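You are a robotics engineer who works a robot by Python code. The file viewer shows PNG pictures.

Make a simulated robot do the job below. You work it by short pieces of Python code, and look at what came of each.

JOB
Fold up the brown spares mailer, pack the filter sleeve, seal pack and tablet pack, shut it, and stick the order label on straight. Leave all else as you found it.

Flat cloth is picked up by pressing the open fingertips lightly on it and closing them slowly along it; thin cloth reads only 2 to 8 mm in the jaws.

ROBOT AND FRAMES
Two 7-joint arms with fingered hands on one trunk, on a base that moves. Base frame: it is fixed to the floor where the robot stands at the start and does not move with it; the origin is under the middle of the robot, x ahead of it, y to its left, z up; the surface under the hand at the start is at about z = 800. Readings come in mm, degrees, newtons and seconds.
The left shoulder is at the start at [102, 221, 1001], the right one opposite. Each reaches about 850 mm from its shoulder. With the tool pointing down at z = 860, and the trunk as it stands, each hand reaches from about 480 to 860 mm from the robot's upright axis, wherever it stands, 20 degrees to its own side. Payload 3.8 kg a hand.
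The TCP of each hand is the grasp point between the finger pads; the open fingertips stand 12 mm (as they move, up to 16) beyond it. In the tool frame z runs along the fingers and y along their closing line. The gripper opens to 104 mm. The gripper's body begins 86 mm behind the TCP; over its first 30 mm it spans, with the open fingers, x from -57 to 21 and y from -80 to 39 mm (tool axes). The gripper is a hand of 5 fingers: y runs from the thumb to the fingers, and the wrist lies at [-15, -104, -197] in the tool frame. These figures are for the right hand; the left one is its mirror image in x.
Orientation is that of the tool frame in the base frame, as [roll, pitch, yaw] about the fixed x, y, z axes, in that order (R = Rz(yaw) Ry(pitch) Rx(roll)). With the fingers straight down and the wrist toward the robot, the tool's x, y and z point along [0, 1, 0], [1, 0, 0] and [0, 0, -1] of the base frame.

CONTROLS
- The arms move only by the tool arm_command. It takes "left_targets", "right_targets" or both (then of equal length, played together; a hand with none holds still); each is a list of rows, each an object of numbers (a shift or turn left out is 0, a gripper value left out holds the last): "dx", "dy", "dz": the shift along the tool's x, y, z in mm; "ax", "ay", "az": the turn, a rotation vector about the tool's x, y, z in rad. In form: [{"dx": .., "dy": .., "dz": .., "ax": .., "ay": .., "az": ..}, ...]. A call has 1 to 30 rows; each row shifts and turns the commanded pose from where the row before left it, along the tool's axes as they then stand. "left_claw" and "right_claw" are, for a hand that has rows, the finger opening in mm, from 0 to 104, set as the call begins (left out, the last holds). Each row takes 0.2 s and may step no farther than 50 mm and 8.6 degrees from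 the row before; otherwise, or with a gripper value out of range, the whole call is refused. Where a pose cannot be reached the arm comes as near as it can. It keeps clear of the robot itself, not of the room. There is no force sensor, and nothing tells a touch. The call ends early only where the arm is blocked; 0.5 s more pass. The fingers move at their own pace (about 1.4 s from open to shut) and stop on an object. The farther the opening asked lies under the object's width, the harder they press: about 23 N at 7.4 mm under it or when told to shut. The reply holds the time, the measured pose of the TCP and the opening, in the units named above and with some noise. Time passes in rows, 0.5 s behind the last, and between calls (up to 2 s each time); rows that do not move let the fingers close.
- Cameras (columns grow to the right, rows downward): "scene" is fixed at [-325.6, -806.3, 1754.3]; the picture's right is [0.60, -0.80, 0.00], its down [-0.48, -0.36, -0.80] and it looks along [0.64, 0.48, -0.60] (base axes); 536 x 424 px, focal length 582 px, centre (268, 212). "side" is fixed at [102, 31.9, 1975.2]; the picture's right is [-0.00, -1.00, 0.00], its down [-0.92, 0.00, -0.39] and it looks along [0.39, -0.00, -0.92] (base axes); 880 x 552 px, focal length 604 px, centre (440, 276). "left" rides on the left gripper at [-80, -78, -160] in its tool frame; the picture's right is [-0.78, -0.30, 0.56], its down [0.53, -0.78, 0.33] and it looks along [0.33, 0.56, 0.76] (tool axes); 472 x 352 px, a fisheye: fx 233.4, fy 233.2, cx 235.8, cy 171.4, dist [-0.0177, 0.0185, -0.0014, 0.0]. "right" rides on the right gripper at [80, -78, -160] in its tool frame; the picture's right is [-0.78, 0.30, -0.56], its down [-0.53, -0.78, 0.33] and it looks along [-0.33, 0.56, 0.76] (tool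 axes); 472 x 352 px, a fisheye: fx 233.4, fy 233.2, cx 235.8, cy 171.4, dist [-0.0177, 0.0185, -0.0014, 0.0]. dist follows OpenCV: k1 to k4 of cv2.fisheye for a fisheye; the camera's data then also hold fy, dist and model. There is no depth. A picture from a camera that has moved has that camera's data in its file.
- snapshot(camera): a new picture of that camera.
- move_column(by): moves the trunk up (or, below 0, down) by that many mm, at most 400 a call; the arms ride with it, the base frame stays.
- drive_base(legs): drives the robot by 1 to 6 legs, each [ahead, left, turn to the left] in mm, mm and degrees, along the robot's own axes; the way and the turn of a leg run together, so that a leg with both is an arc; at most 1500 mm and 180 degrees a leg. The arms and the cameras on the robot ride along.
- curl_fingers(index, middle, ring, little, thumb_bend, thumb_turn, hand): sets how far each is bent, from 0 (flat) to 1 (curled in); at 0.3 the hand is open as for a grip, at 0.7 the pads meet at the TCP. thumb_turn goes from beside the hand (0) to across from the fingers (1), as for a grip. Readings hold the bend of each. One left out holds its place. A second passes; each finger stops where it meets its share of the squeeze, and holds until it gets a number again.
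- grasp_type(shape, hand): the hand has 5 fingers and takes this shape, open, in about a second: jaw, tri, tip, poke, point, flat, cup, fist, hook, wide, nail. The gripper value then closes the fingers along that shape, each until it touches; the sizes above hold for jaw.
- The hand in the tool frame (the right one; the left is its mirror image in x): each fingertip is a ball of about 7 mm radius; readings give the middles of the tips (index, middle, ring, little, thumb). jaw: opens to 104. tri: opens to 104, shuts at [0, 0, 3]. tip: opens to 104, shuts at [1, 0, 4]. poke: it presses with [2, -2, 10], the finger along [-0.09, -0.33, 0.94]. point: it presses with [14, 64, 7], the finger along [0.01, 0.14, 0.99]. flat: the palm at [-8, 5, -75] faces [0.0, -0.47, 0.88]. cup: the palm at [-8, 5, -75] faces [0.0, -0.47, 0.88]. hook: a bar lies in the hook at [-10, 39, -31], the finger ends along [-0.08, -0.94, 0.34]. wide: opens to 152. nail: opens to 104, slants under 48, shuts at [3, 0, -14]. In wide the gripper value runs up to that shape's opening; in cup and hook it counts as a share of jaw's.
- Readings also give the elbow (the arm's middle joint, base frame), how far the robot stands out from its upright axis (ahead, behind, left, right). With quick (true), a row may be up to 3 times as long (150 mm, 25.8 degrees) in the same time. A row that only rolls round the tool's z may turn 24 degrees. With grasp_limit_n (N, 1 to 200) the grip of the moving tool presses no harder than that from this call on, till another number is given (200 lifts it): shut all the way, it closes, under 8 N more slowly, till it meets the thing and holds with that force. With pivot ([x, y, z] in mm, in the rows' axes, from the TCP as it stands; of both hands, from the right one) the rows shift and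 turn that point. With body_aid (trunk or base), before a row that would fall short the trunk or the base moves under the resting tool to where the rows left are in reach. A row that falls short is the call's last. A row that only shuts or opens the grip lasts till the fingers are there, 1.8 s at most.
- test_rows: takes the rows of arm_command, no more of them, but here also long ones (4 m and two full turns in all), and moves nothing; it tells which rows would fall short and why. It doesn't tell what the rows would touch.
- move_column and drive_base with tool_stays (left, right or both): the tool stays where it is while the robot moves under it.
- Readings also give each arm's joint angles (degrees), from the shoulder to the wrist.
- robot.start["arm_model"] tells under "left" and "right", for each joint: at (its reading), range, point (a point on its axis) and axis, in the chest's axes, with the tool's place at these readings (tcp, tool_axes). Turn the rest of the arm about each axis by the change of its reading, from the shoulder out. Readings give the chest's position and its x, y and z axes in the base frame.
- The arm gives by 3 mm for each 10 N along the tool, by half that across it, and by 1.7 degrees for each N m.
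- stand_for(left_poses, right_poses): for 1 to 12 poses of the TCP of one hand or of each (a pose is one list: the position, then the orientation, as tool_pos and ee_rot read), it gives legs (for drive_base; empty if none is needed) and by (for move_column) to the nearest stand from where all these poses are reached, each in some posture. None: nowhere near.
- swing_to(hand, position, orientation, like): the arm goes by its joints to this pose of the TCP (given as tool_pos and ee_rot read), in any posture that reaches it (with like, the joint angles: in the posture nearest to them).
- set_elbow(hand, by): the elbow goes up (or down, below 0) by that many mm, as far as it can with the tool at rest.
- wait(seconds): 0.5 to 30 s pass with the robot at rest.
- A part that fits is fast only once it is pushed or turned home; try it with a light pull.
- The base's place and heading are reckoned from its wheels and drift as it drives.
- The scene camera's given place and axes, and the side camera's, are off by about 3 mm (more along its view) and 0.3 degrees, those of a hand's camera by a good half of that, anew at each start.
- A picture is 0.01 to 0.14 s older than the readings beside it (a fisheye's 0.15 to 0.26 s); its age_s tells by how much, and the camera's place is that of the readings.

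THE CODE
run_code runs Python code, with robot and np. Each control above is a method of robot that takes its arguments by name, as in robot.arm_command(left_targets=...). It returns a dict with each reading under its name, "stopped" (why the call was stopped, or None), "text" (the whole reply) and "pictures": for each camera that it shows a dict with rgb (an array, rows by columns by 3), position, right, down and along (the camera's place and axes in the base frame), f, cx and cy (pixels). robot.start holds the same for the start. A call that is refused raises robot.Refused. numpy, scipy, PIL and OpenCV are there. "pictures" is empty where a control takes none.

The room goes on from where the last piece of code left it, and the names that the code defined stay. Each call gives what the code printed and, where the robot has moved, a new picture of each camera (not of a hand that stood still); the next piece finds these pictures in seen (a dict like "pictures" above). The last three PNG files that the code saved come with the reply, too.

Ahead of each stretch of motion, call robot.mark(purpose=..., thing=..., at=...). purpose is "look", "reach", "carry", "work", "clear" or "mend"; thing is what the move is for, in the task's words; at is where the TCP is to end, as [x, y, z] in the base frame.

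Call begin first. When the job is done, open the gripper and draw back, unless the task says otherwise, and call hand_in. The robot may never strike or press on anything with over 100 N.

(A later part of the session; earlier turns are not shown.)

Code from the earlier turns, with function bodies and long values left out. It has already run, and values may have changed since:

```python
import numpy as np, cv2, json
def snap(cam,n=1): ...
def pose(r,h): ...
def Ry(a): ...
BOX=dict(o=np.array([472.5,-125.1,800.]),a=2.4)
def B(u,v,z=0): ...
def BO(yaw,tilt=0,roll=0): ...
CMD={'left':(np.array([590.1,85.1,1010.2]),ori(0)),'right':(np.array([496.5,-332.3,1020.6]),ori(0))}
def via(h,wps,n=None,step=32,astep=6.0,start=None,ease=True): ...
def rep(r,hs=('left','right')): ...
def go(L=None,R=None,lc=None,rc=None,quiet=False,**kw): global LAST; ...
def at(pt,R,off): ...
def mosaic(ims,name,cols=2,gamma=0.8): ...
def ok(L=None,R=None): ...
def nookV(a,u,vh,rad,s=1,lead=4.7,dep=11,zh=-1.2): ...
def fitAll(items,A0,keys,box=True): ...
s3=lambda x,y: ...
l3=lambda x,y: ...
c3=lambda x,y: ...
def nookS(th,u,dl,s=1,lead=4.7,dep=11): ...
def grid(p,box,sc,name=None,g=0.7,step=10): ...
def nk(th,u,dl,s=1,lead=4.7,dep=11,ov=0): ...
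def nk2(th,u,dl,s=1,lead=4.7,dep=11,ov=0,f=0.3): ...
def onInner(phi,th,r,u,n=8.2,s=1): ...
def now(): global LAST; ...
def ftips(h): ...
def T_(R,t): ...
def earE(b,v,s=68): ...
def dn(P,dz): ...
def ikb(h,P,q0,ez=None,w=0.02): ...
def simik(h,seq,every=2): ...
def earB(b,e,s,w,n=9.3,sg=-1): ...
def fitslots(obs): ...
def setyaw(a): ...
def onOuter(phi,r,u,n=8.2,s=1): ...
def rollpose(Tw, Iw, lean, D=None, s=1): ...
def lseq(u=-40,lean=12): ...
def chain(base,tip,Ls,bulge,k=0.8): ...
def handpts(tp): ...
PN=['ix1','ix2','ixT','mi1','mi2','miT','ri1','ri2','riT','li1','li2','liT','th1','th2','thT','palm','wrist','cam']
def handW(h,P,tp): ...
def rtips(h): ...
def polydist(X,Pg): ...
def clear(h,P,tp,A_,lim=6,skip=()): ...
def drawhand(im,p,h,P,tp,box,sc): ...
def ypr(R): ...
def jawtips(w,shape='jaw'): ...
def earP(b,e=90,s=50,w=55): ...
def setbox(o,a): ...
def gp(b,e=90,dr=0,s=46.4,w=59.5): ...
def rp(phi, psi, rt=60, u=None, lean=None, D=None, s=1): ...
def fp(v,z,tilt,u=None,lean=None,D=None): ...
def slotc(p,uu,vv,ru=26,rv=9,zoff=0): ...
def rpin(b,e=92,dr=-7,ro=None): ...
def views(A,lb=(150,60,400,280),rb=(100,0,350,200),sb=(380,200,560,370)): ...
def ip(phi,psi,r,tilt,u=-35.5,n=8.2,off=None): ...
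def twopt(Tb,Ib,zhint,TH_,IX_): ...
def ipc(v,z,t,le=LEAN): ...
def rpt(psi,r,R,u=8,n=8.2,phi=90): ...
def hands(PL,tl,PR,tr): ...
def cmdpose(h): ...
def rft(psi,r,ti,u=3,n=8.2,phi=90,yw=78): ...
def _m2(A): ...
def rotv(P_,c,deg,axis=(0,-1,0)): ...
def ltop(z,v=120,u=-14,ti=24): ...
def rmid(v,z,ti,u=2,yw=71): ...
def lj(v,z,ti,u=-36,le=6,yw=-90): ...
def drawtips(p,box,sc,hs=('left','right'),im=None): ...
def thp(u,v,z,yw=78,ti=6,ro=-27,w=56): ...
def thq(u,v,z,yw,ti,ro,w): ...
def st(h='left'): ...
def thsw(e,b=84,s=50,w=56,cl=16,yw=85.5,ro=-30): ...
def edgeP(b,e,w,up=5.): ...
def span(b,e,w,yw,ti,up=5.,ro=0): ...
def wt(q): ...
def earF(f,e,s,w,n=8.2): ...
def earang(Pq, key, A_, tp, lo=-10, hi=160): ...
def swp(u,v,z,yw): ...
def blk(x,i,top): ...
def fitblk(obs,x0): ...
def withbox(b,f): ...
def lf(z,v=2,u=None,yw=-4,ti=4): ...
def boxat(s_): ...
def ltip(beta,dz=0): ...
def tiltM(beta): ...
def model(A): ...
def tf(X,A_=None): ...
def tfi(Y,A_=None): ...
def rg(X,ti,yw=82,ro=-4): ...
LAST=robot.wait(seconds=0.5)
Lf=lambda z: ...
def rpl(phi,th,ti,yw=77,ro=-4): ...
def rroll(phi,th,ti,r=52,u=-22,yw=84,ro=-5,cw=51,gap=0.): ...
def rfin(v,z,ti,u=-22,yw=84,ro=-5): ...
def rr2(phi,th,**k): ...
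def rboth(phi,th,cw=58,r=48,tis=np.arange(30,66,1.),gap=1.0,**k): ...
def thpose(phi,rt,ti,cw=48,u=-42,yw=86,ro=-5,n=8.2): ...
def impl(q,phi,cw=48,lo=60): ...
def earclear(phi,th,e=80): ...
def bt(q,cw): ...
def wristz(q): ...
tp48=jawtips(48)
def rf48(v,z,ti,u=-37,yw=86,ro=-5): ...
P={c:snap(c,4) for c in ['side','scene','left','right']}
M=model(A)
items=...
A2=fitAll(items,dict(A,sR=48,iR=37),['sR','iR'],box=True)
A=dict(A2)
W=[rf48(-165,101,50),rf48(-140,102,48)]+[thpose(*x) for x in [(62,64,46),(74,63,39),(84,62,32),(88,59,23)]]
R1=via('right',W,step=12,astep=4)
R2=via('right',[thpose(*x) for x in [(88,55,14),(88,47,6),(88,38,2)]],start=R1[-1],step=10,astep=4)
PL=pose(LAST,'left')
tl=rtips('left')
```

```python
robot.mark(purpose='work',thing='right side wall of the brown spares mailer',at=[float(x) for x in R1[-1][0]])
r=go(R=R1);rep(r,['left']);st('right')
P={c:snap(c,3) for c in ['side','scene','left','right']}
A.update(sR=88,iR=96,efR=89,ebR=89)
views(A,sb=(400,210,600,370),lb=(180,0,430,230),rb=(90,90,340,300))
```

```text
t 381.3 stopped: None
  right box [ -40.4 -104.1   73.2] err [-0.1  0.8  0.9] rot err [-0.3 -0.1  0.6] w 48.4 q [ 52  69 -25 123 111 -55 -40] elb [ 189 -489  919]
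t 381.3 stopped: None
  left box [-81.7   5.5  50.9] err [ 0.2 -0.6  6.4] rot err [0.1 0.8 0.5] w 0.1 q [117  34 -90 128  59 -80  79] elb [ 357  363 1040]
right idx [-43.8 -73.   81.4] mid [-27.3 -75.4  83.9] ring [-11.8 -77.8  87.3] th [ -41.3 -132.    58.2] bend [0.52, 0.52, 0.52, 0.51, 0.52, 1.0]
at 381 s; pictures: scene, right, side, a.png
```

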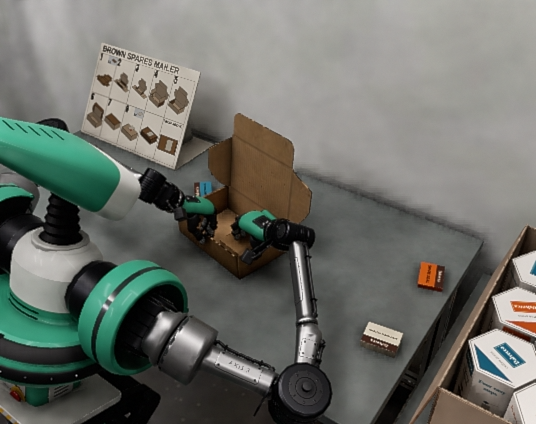

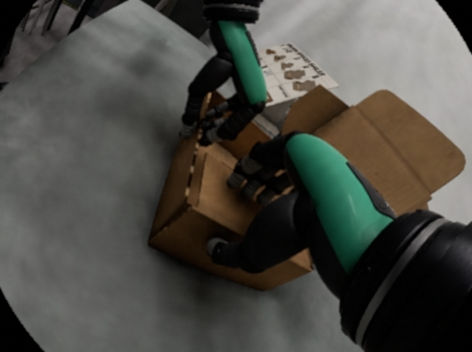

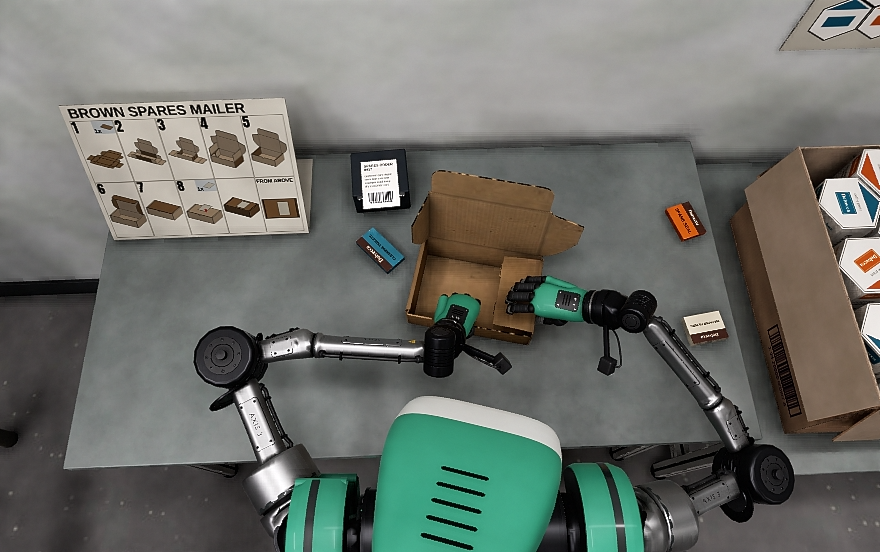

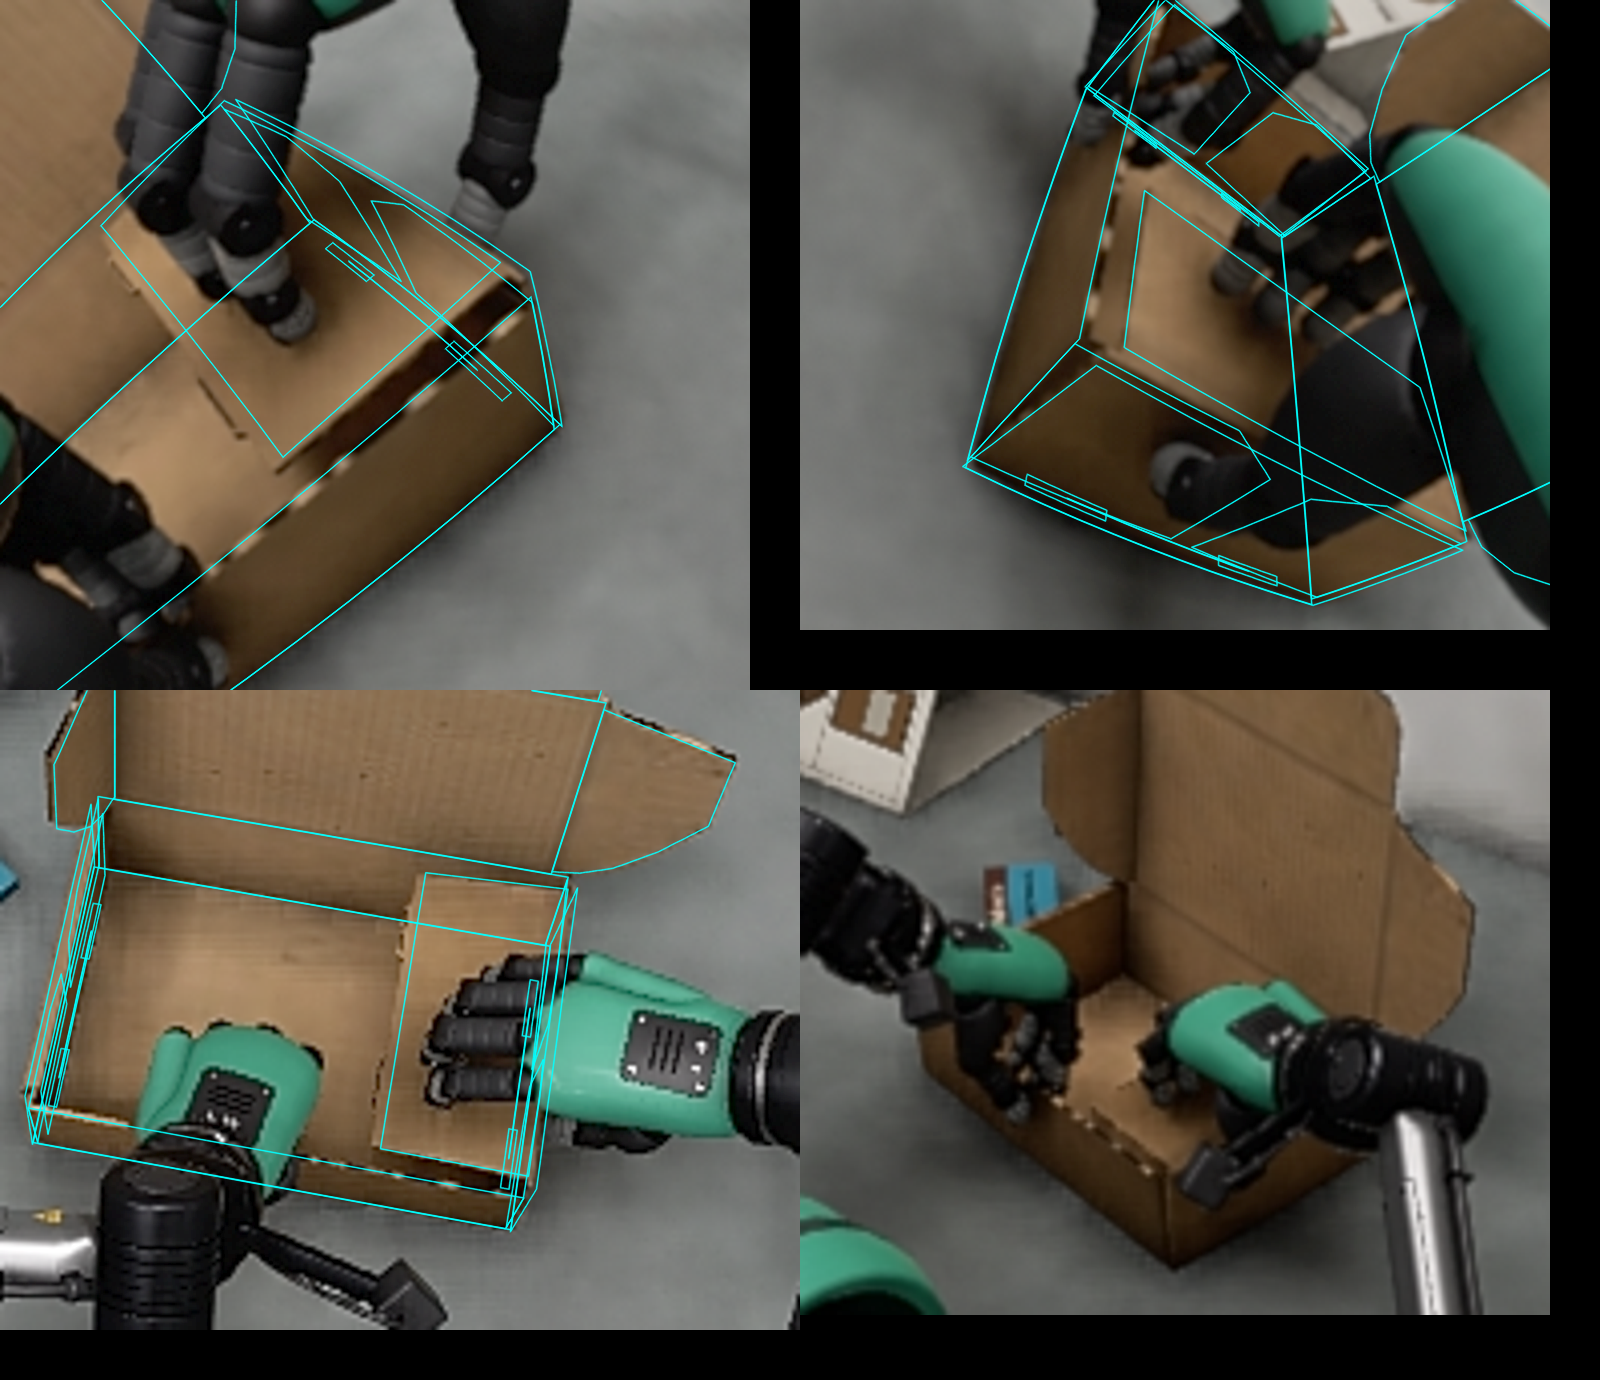

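```python
def rj(v,z,ti,u=-36,le=6,yw=90): return at(B(u,v,z),BO(yw,ti,0)@Ry(-le),(0,0,3))
PL=pose(LAST,'left');tl=rtips('left')
for q,cw in [(thpose(89,55,14,u=-41),48),(thpose(89,47,6,u=-40,yw=87),48),(rj(-102.5,37,1,u=-39,yw=88),46),(rj(-104.5,34,0,u=-38),44),(rj(-109,28,0),34),(rj(-114,23,0),22),(rj(-119,19,0),2)]:
    T=bt(q,cw);th=impl(q,89,cw);print(cw,th,T.round(0).tolist(),hands(PL,tl,q,jawtips(cw)),clear('right',q,jawtips(cw),dict(A,sR=89,iR=th),3))
print(ok(R=via('right',[thpose(89,47,6,u=-40,yw=87),rj(-104.5,34,0,u=-38),rj(-119,10,0)])))
```

```text
48 111.0 [[-43.0, -70.0, 67.0], [-26.0, -72.0, 68.0], [-10.0, -73.0, 74.0], [4.0, -79.0, 90.0], [-41.0, -132.0, 54.0]] 43.0 [(-0.1, 'iR', 'ixT'), (0.1, 'sR', 'thT'), (0.3, 'iR', 'miT'), (3.0, 'efR', 'thT')]
48 126.0 [[-43.0, -69.0, 51.0], [-26.0, -70.0, 52.0], [-10.0, -70.0, 57.0], [4.0, -73.0, 74.0], [-40.0, -132.0, 46.0]] 40.0 [(-0.4, 'iR', 'ixT'), (-0.1, 'iR', 'miT'), (0.1, 'sR', 'thT'), (2.8, 'efR', 'thT')]
46 139.0 [[-44.0, -72.0, 36.0], [-27.0, -73.0, 38.0], [-11.0, -73.0, 43.0], [2.0, -74.0, 60.0], [-40.0, -133.0, 37.0]] 39.0 [(-0.2, 'iR', 'ixT'), (0.3, 'iR', 'miT'), (1.7, 'sR', 'thT')]
44 143.0 [[-44.0, -75.0, 33.0], [-27.0, -75.0, 34.0], [-11.0, -74.0, 40.0], [2.0, -75.0, 56.0], [-38.0, -134.0, 34.0]] 41.0 [(-0.7, 'iR', 'ixT'), (0.1, 'iR', 'miT'), (2.7, 'sR', 'thT')]
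34 154.0 [[-42.0, -85.0, 27.0], [-25.0, -85.0, 28.0], [-9.0, -84.0, 34.0], [4.0, -84.0, 50.0], [-36.0, -134.0, 28.0]] 48.0 [(-0.7, 'iR', 'ixT'), (-0.0, 'iR', 'miT'), (2.3, 'sR', 'thT')]
22 166.0 [[-42.0, -96.0, 22.0], [-25.0, -96.0, 23.0], [-9.0, -95.0, 29.0], [4.0, -94.0, 44.0], [-36.0, -133.0, 23.0]] 56.0 [(-0.9, 'iR', 'ixT'), (-0.5, 'iR', 'miT'), (1.4, 'sR', 'thT'), (1.9, 'iR', 'riT')]
2 179.0 [[-42.0, -111.0, 17.0], [-25.0, -111.0, 19.0], [-9.0, -110.0, 25.0], [4.0, -108.0, 38.0], [-36.0, -128.0, 19.0]] 67.0 [(-3.8, 'iR', 'ixT'), (-3.7, 'iR', 'miT'), (-3.5, 'sR', 'thT'), (-2.5, 'iR', 'riT'), (-1.2, 'efR', 'thT'), (-0.2, 'iR', 'liT'), (1.8, 'efR', 'ixT'), (2.1, 'efR', 'miT')]
True
at 381 s; pictures: scene, side
```

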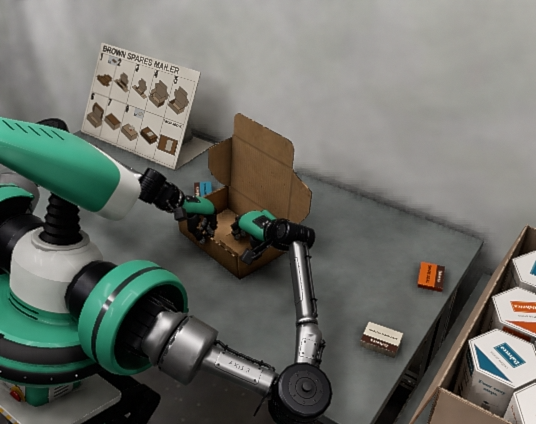

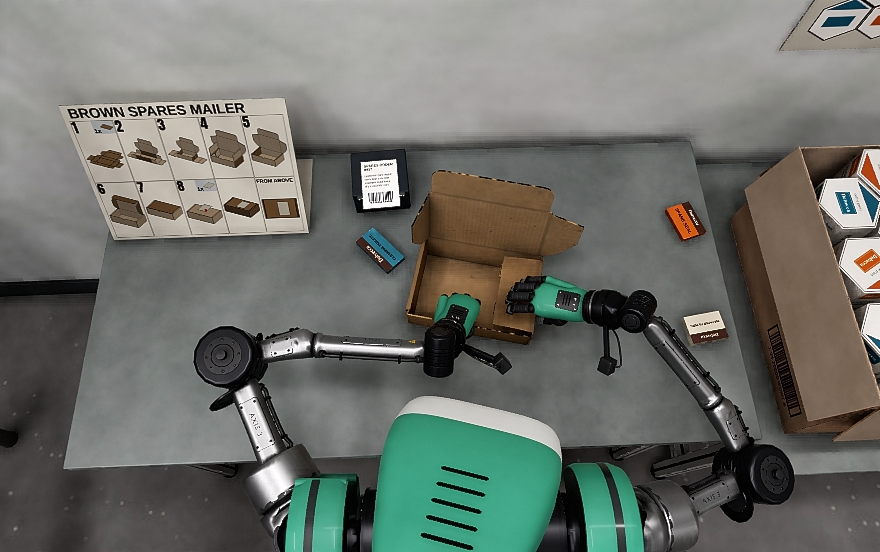

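```python
R1=via('right',[thpose(89,55,14,u=-41),thpose(89,47,6,u=-40,yw=87),rj(-102.3,36,1,u=-38,yw=89),rj(-103,33,0,u=-37)],step=9,astep=4)
robot.mark(purpose='work',thing='right inner wall of the brown spares mailer',at=[float(x) for x in rj(-119.5,19,0)[0]])
r=go(R=R1[:-3]);st('right')
e=pose(LAST,'right')[0]-CMD['right'][0]
if np.linalg.norm(e)<6:
    r=go(R=R1[-3:],rc=43);st('right')
rep(LAST,['left'])
P={c:snap(c,3) for c in ['side','scene','left','right']}
A.update(sR=89,iR=144)
views(A,sb=(400,210,600,370),lb=(180,0,430,230),rb=(90,90,340,300))
```

```text
t 382.6 stopped: None
  right box [ -37.6 -100.4   57.9] err [1.1 0.1 1.7] rot err [-0.4 -0.3  0.6] w 47.4 q [ 66  61 -35 121  97 -70 -28] elb [ 235 -469  914]
right idx [-41.1 -69.1  58. ] mid [-25.  -68.4  59.8] ring [ -9.2 -71.1  64.7] th [ -38.3 -131.2   50.3] bend [0.52, 0.51, 0.52, 0.51, 0.51, 1.0]
t 383.7 stopped: None
  right box [ -36.6 -102.6   38.4] err [0.8 0.2 2.4] rot err [-0.6 -0.4  0.3] w 39.3 q [ 71  56 -41 119  91 -78 -28] elb [ 256 -454  914]
right idx [-41.9 -78.9  33.3] mid [-25.5 -76.2  37. ] ring [ -8.8 -79.5  41.8] th [ -36.2 -130.    36. ] bend [0.57, 0.56, 0.58, 0.58, 0.54, 1.0]
t 383.7 stopped: None
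  left box [-81.3   5.5  50.9] err [ 0.6 -0.7  6.4] rot err [0.1 0.7 0.4] w 0.1 q [117  34 -90 128  59 -80  79] elb [ 357  363 1040]
at 384 s; pictures: scene, right, side, a.png
```

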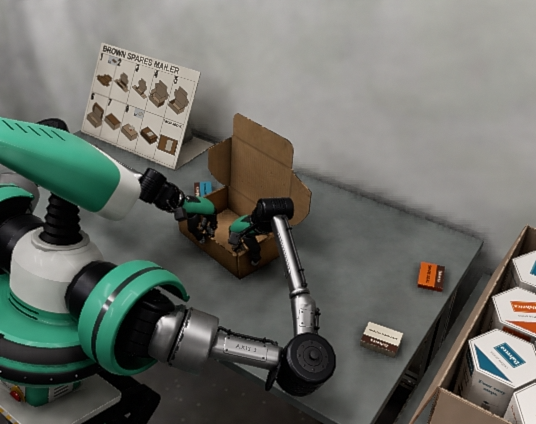

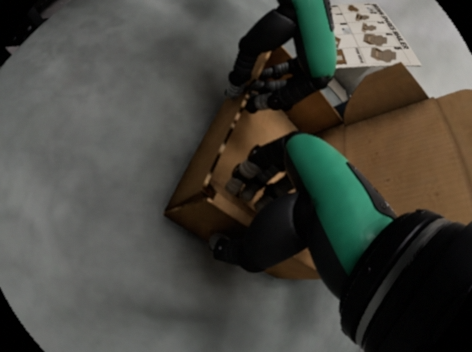

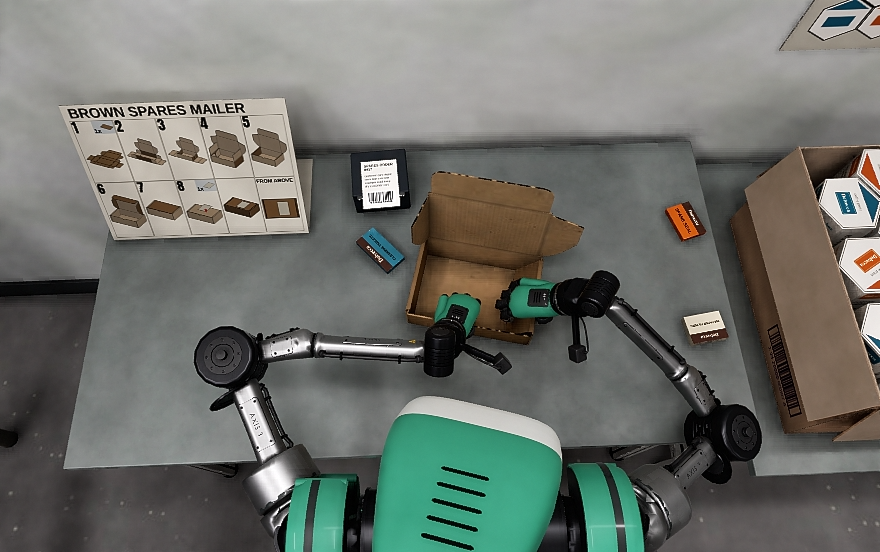

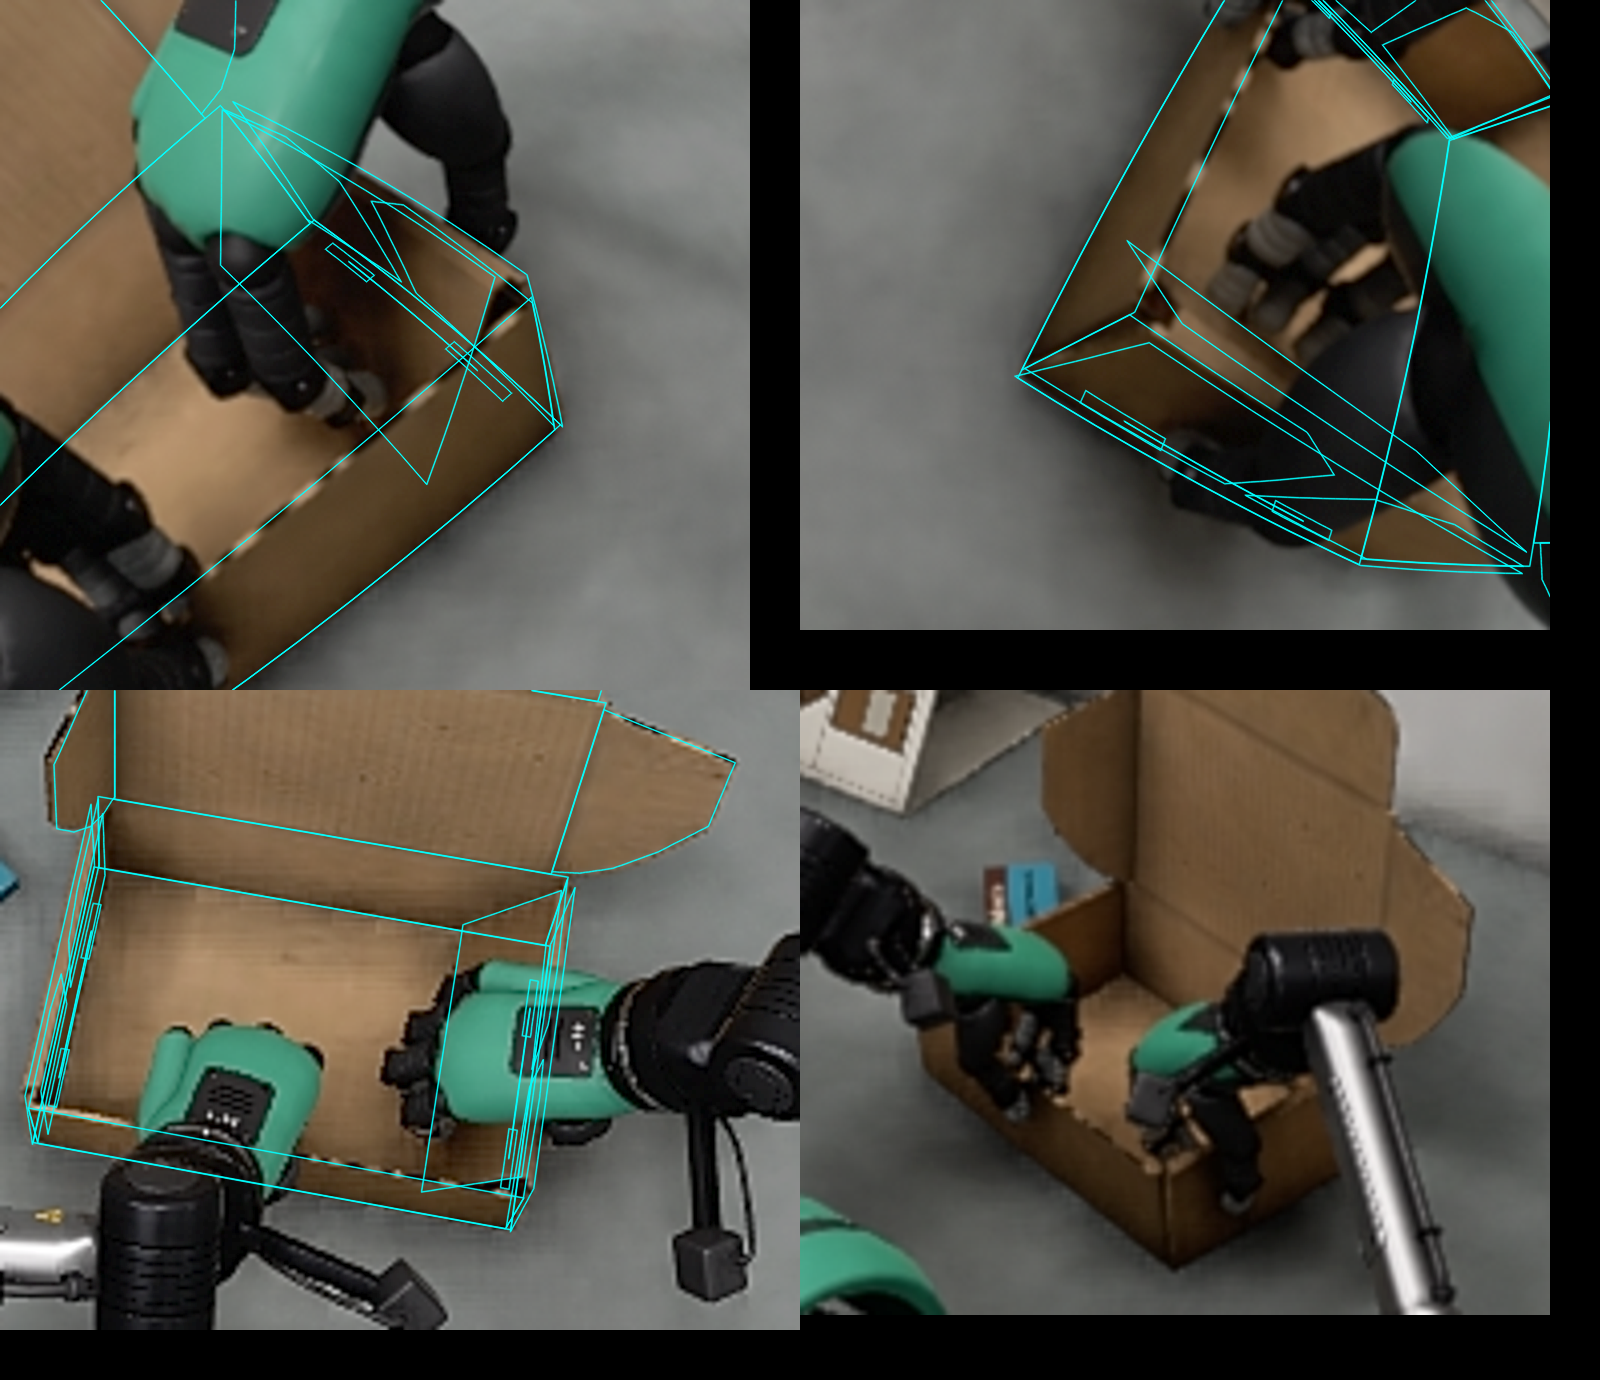

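```python
r=go(R=via('right',[rj(-107.5,28,0)],n=2,ease=False),rc=34);st('right')
e=pose(LAST,'right')[0]-CMD['right'][0]
if abs(e[2])<7.5 and np.linalg.norm(e[:2])<4:
    r=go(R=via('right',[rj(-113,23,0)],n=2,ease=False),rc=22);st('right')
rep(LAST,['left'])
P={c:snap(c,3) for c in ['side','scene','left','right']}
A.update(sR=89.5,iR=166)
views(A,sb=(400,210,600,370),lb=(180,0,430,230),rb=(90,90,340,300))
```

```text
t 384.6 stopped: None
  right box [ -36.  -109.6   32.6] err [-0.1 -2.1  1.6] rot err [-1.1 -0.3  0.3] w 30.1 q [ 70  57 -41 119  91 -78 -30] elb [ 250 -455  913]
right idx [-41.1 -91.7  28.8] mid [-24.8 -89.2  31.1] ring [ -9.2 -90.8  35.8] th [ -35.5 -129.8   30.9] bend [0.62, 0.61, 0.61, 0.61, 0.58, 1.0]
t 385.5 stopped: None
  right box [ -36.9 -113.2   29.3] err [-0.6 -0.   3.3] rot err [-0.6 -0.5  0.4] w 23.7 q [ 69  58 -40 119  92 -77 -30] elb [ 246 -459  913]
right idx [-42.9 -97.4  25.3] mid [-25.9 -97.1  28.3] ring [ -9.6 -97.6  32.5] th [ -36.6 -128.2   28.1] bend [0.64, 0.64, 0.63, 0.64, 0.61, 1.0]
t 385.5 stopped: None
  left box [-81.9   4.9  50.9] err [-0.1 -1.1  6.4] rot err [0.2 0.9 0.3] w 0.1 q [117  35 -90 128  59 -80  79] elb [ 357  363 1040]
at 386 s; pictures: scene, right, side, a.png
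```

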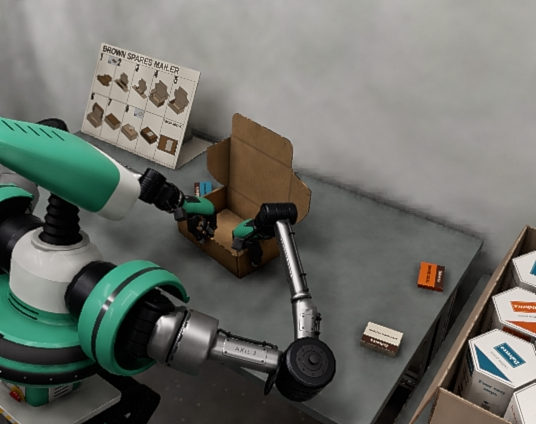

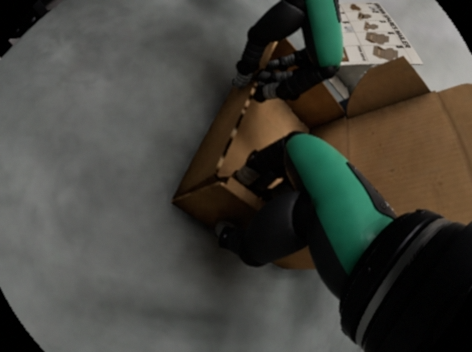

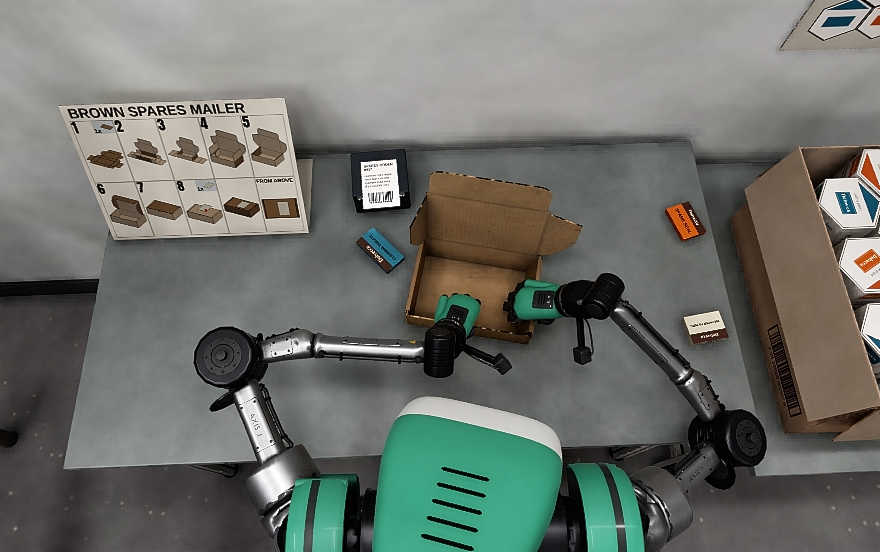

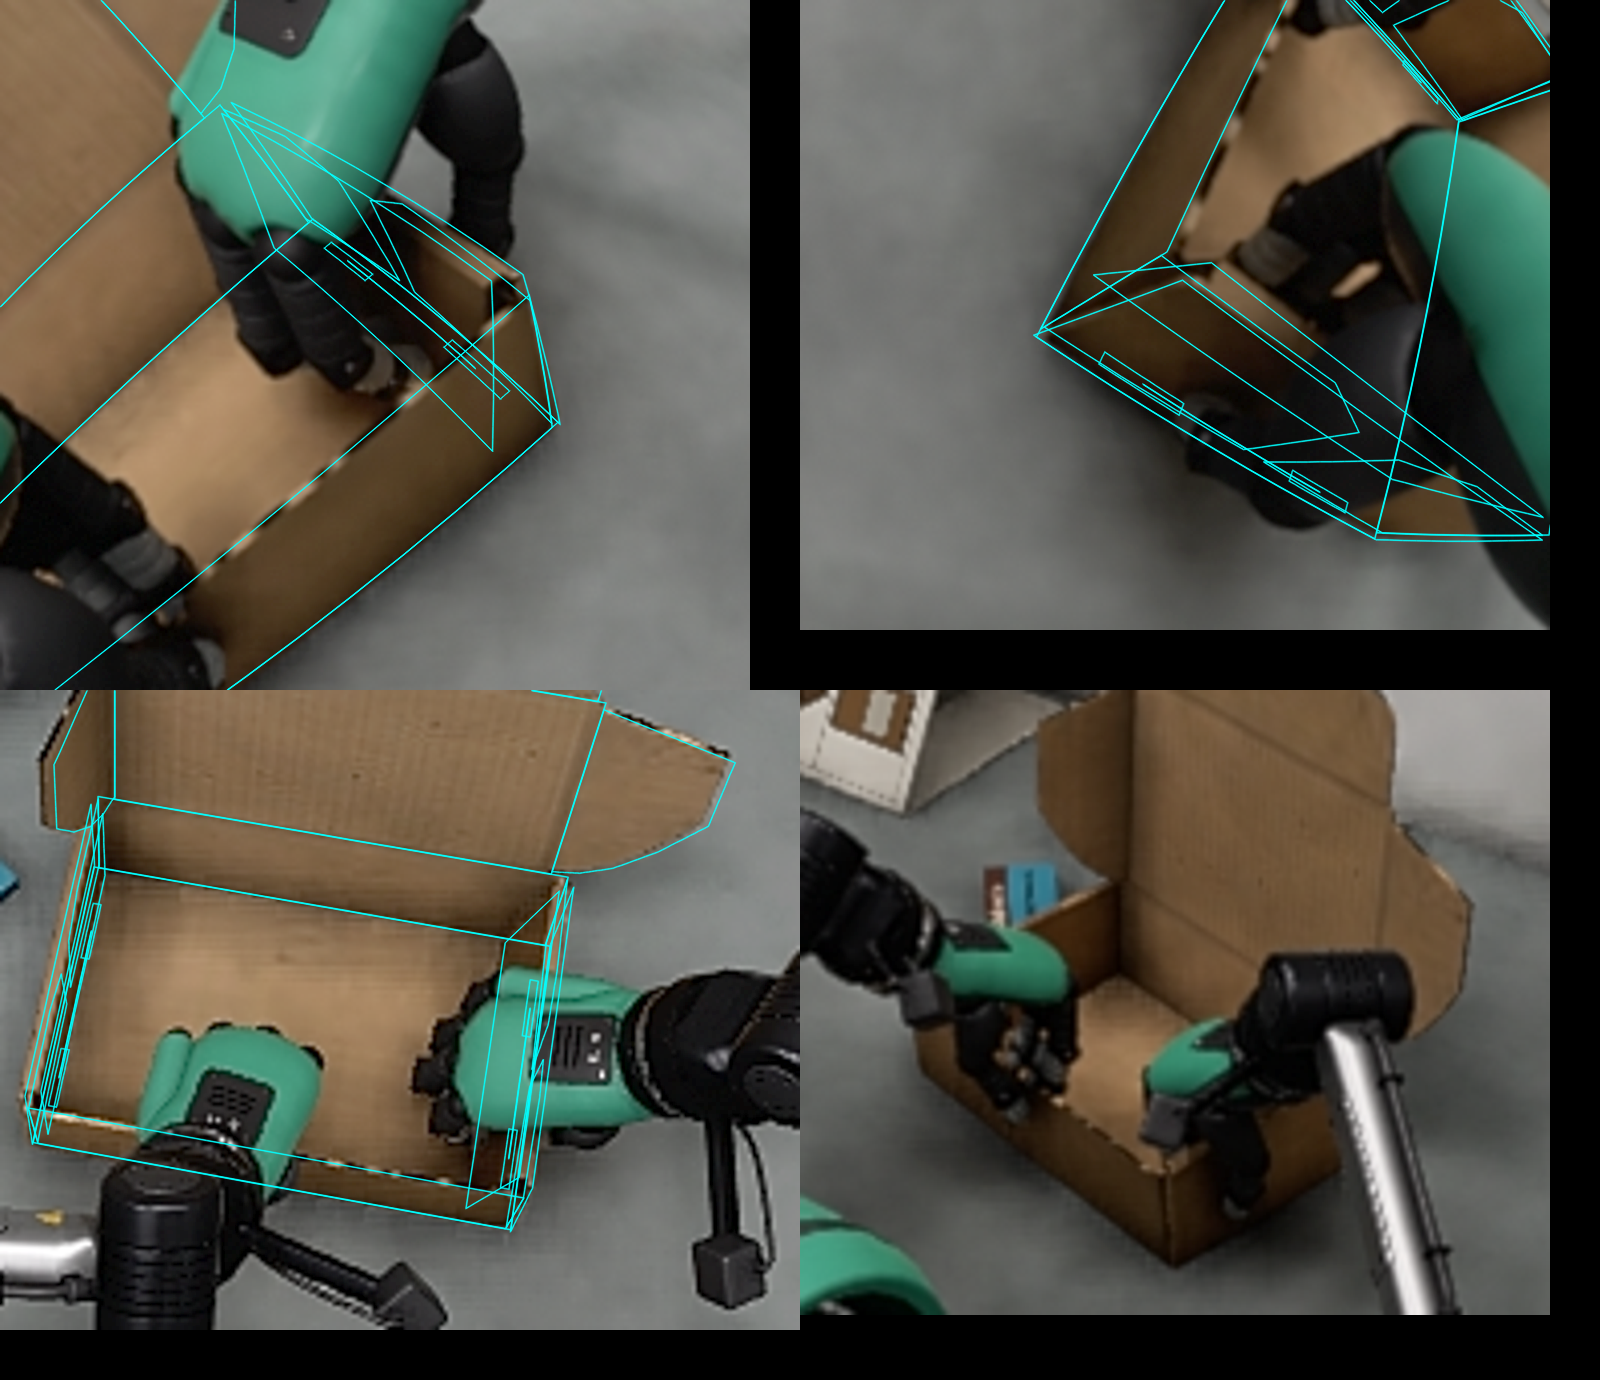

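```python
r=go(R=via('right',[rj(-117,19,0,u=-36,yw=91)],n=3,ease=False),rc=0);st('right');rep(r,['left']);print(r['text'][:400])
P={c:snap(c,3) for c in ['side','scene','left','right']}
A.update(sR=90,iR=179)
mosaic([grid(P['side'],(480,245,580,355),7),grid(P['right'],(150,130,330,290),4.5,g=0.5),grid(P['left'],(240,20,380,170),5.2,g=0.55),grid(P['scene'],(205,200,305,290),8,g=0.6)],'a.png',gamma=1)
```

```text
t 386.7 stopped: None
  right box [ -36.2 -118.7   28.5] err [-0.2 -1.7  6.5] rot err [-0.5 -0.4  0.2] w 18.8 q [ 68  59 -40 119  93 -77 -33] elb [ 242 -463  914]
right idx [ -41.6 -108.1   26. ] mid [ -26.1 -106.7   29.4] ring [  -9.2 -106.5   32.6] th [ -36.9 -128.4   28.7] bend [0.7, 0.69, 0.68, 0.66, 0.63, 1.0]
t 386.7 stopped: None
  left box [-81.9   7.5  50.1] err [0.4 1.4 5.6] rot err [0.2 0.9 0.7] w 0.1 q [117  35 -90 128  59 -80  79] elb [ 357  363 1040]
t: 386.7
left_tool_pos: [468.1, -16.4, 850.1]
left_ee_rot: [176.9, 0.1, 71.7]
left_width: 0.1
left_shape: jaw
left_bend: [0.71, 0.71, 0.72, 0.72, 0.69, 1.0]
left_fingertips: [[-7.8, 6.0, 2.4], [10.9, 2.0, 3.2], [26.4, -0.2, -2.1], [42.3, 1.6, -11.9], [-1.2, -7.7, 3.0]]
left_joint angles: [116.9, 34.6, -90.0, 128.0, 59.0, -80.0, 78.9]
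left_elbow: [357.2, 363.0, 1040.0]
right_tool_pos: [489.1, -149.
at 387 s; pictures: scene, right, side, a.png
```

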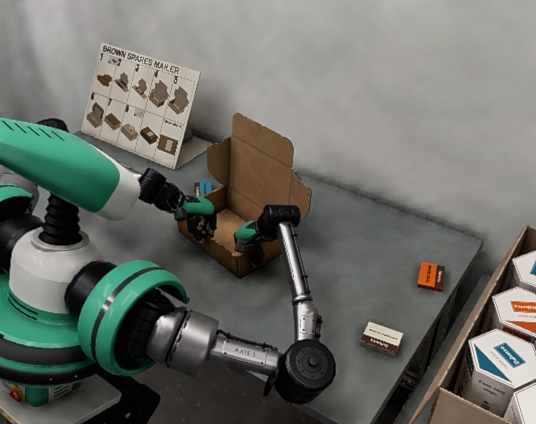

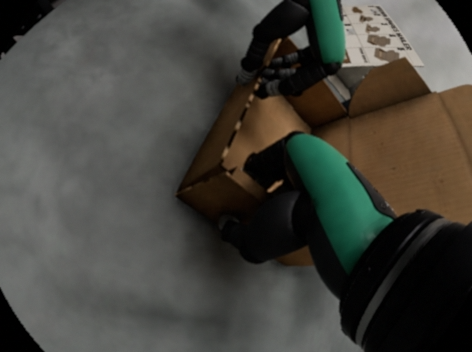

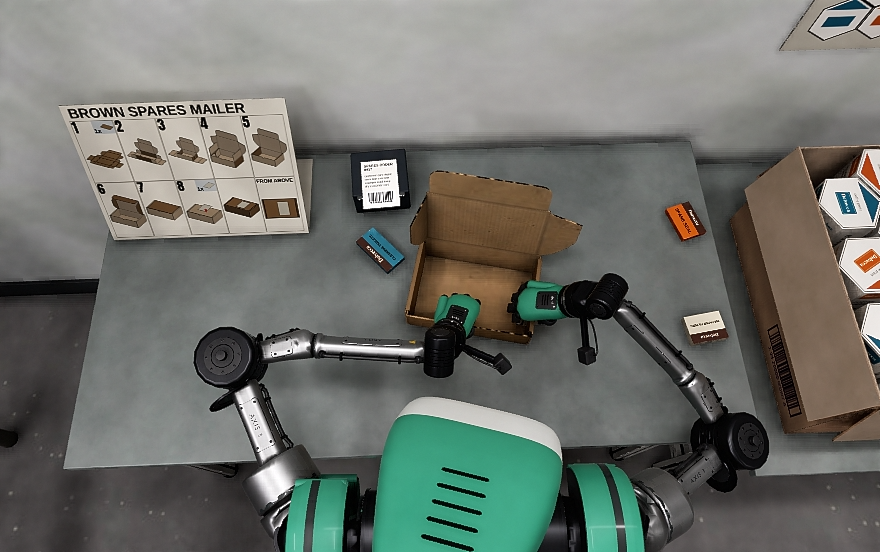

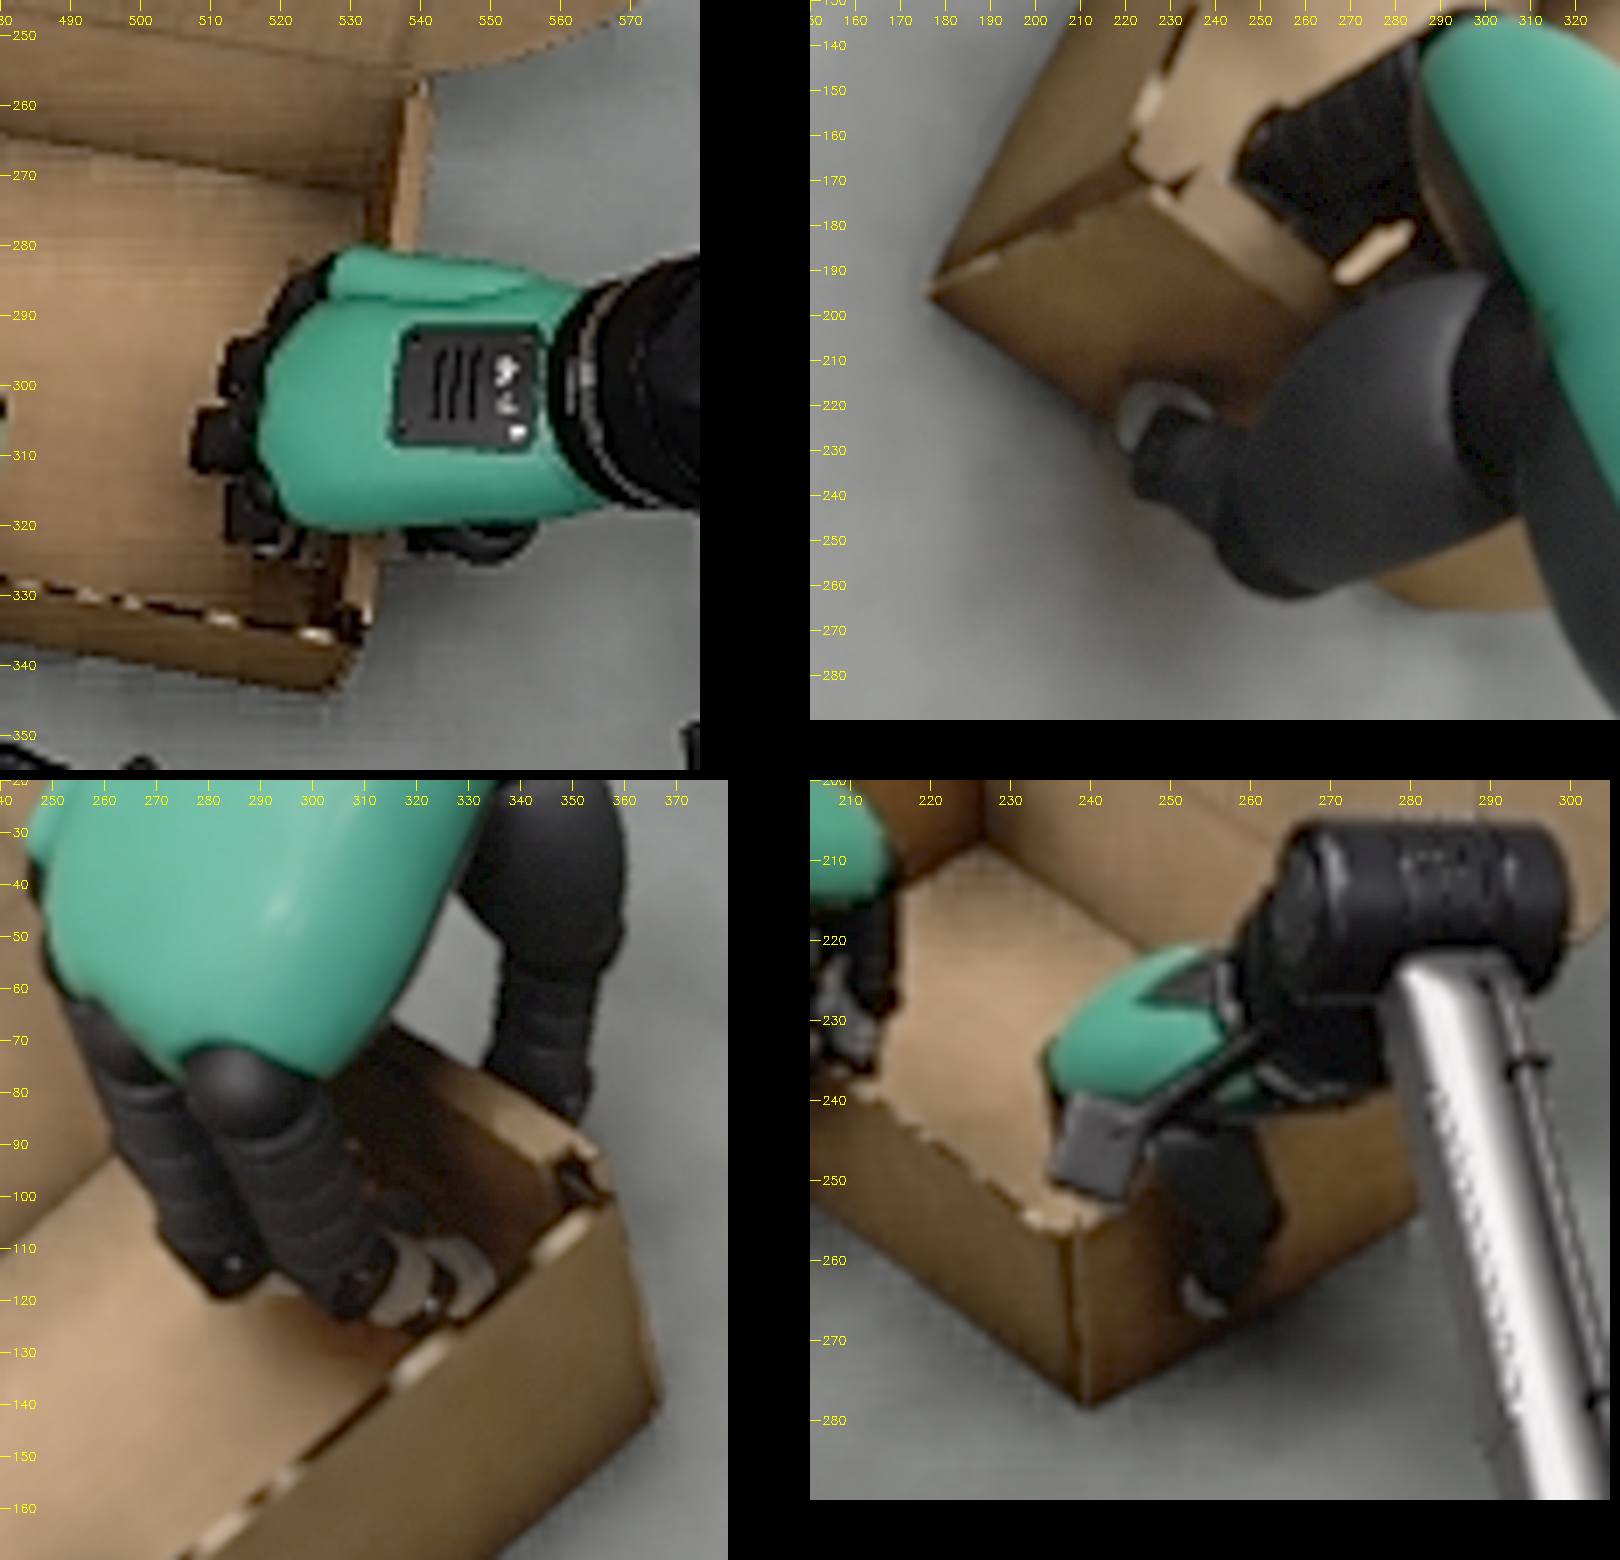

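```python
print(r['text'][400:])
r=go(R=via('right',[rj(-117.8,15.5,0,u=-36,yw=91)],n=2,ease=False));st('right');print(r['text'][-300:])
pz=snap('right',3);pl=snap('left',3)
r=go(R=via('right',[rj(-117,24,0,u=-36,yw=91)],n=2,ease=False)+[rj(-117,24,0,u=-36,yw=91)]*3,rc=36);st('right');rep(r,['left'])
P={c:snap(c,3) for c in ['side','scene','left','right']}
mosaic([grid(P['side'],(480,245,580,355),7),grid(P['right'],(150,130,330,290),4.5,g=0.5),grid(P['left'],(240,20,380,170),5.2,g=0.5),grid(pl,(240,20,380,170),5.2,g=0.5)],'a.png',gamma=1)
```

```text
0, 828.5]
right_ee_rot: [-179.6, 6.5, 170.3]
right_width: 18.8
right_shape: wide
right_bend: [0.7, 0.69, 0.68, 0.66, 0.63, 1.0]
right_fingertips: [[5.4, 10.8, 1.8], [-10.4, 11.8, 0.2], [-27.5, 11.6, -1.1], [-42.1, 14.9, -12.4], [0.9, -9.7, -0.2]]
right_joint angles: [68.2, 59.2, -39.7, 119.0, 92.8, -76.7, -32.6]
right_elbow: [242.0, -463.0, 913.9]
right joints allow a turn about the tool's z of: [170.0, -160.0]
trunk travel left (down, up): [-101.0, 356.0]
robot x, y, heading: [-2.4, 1.8, -0.0]
stands out: [548.0, 316.0, 413.0, 541.0]
chest position: [61.4, -0.9, 1016.5]
chest axes: [[0.9475, -0.0001, -0.3197], [0.0001, 1.0, -0.0001], [0.3197, 0.0, 0.9475]]
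t 387.8 stopped: None
  right box [ -36.2 -117.6   27.9] err [0.1 0.2 9.4] rot err [-0.4 -0.6  0.3] w 16.3 q [ 68  59 -40 119  93 -76 -33] elb [ 243 -461  911]
right idx [ -41.2 -109.1   25.8] mid [ -26.1 -107.2   27.8] ring [ -10.4 -106.8   32.3] th [ -35.  -125.9   28.6] bend [0.7, 0.7, 0.69, 0.68, 0.64, 1.0]
low a turn about the tool's z of: [170.0, -160.0]
trunk travel left (down, up): [-101.0, 356.0]
robot x, y, heading: [-2.4, 1.8, -0.0]
stands out: [548.0, 316.0, 413.0, 541.0]
chest position: [61.2, -0.9, 1016.5]
chest axes: [[0.9476, 0.0, -0.3195], [-0.0001, 1.0, -0.0001], [0.3195, 0.0002, 0.9476]]
t 389.2 stopped: None
  right box [ -37.5 -116.9   29.2] err [-1.1  0.3  2.2] rot err [-0.4 -0.3  0.6] w 34.9 q [ 68  59 -40 119  93 -77 -32] elb [ 243 -462  915]
right idx [-43.3 -92.2  24.6] mid [-27.2 -92.9  26. ] ring [-12.1 -91.5  32.7] th [ -36.6 -142.9   26.7] bend [0.56, 0.57, 0.57, 0.56, 0.57, 1.0]
t 389.2 stopped: None
  left box [-81.2   6.4  50. ] err [0.9 0.2 5.5] rot err [0.1 0.9 0.4] w 0.1 q [117  35 -90 128  59 -80  79] elb [ 356  365 1040]
at 389 s; pictures: scene, right, side, a.png
```

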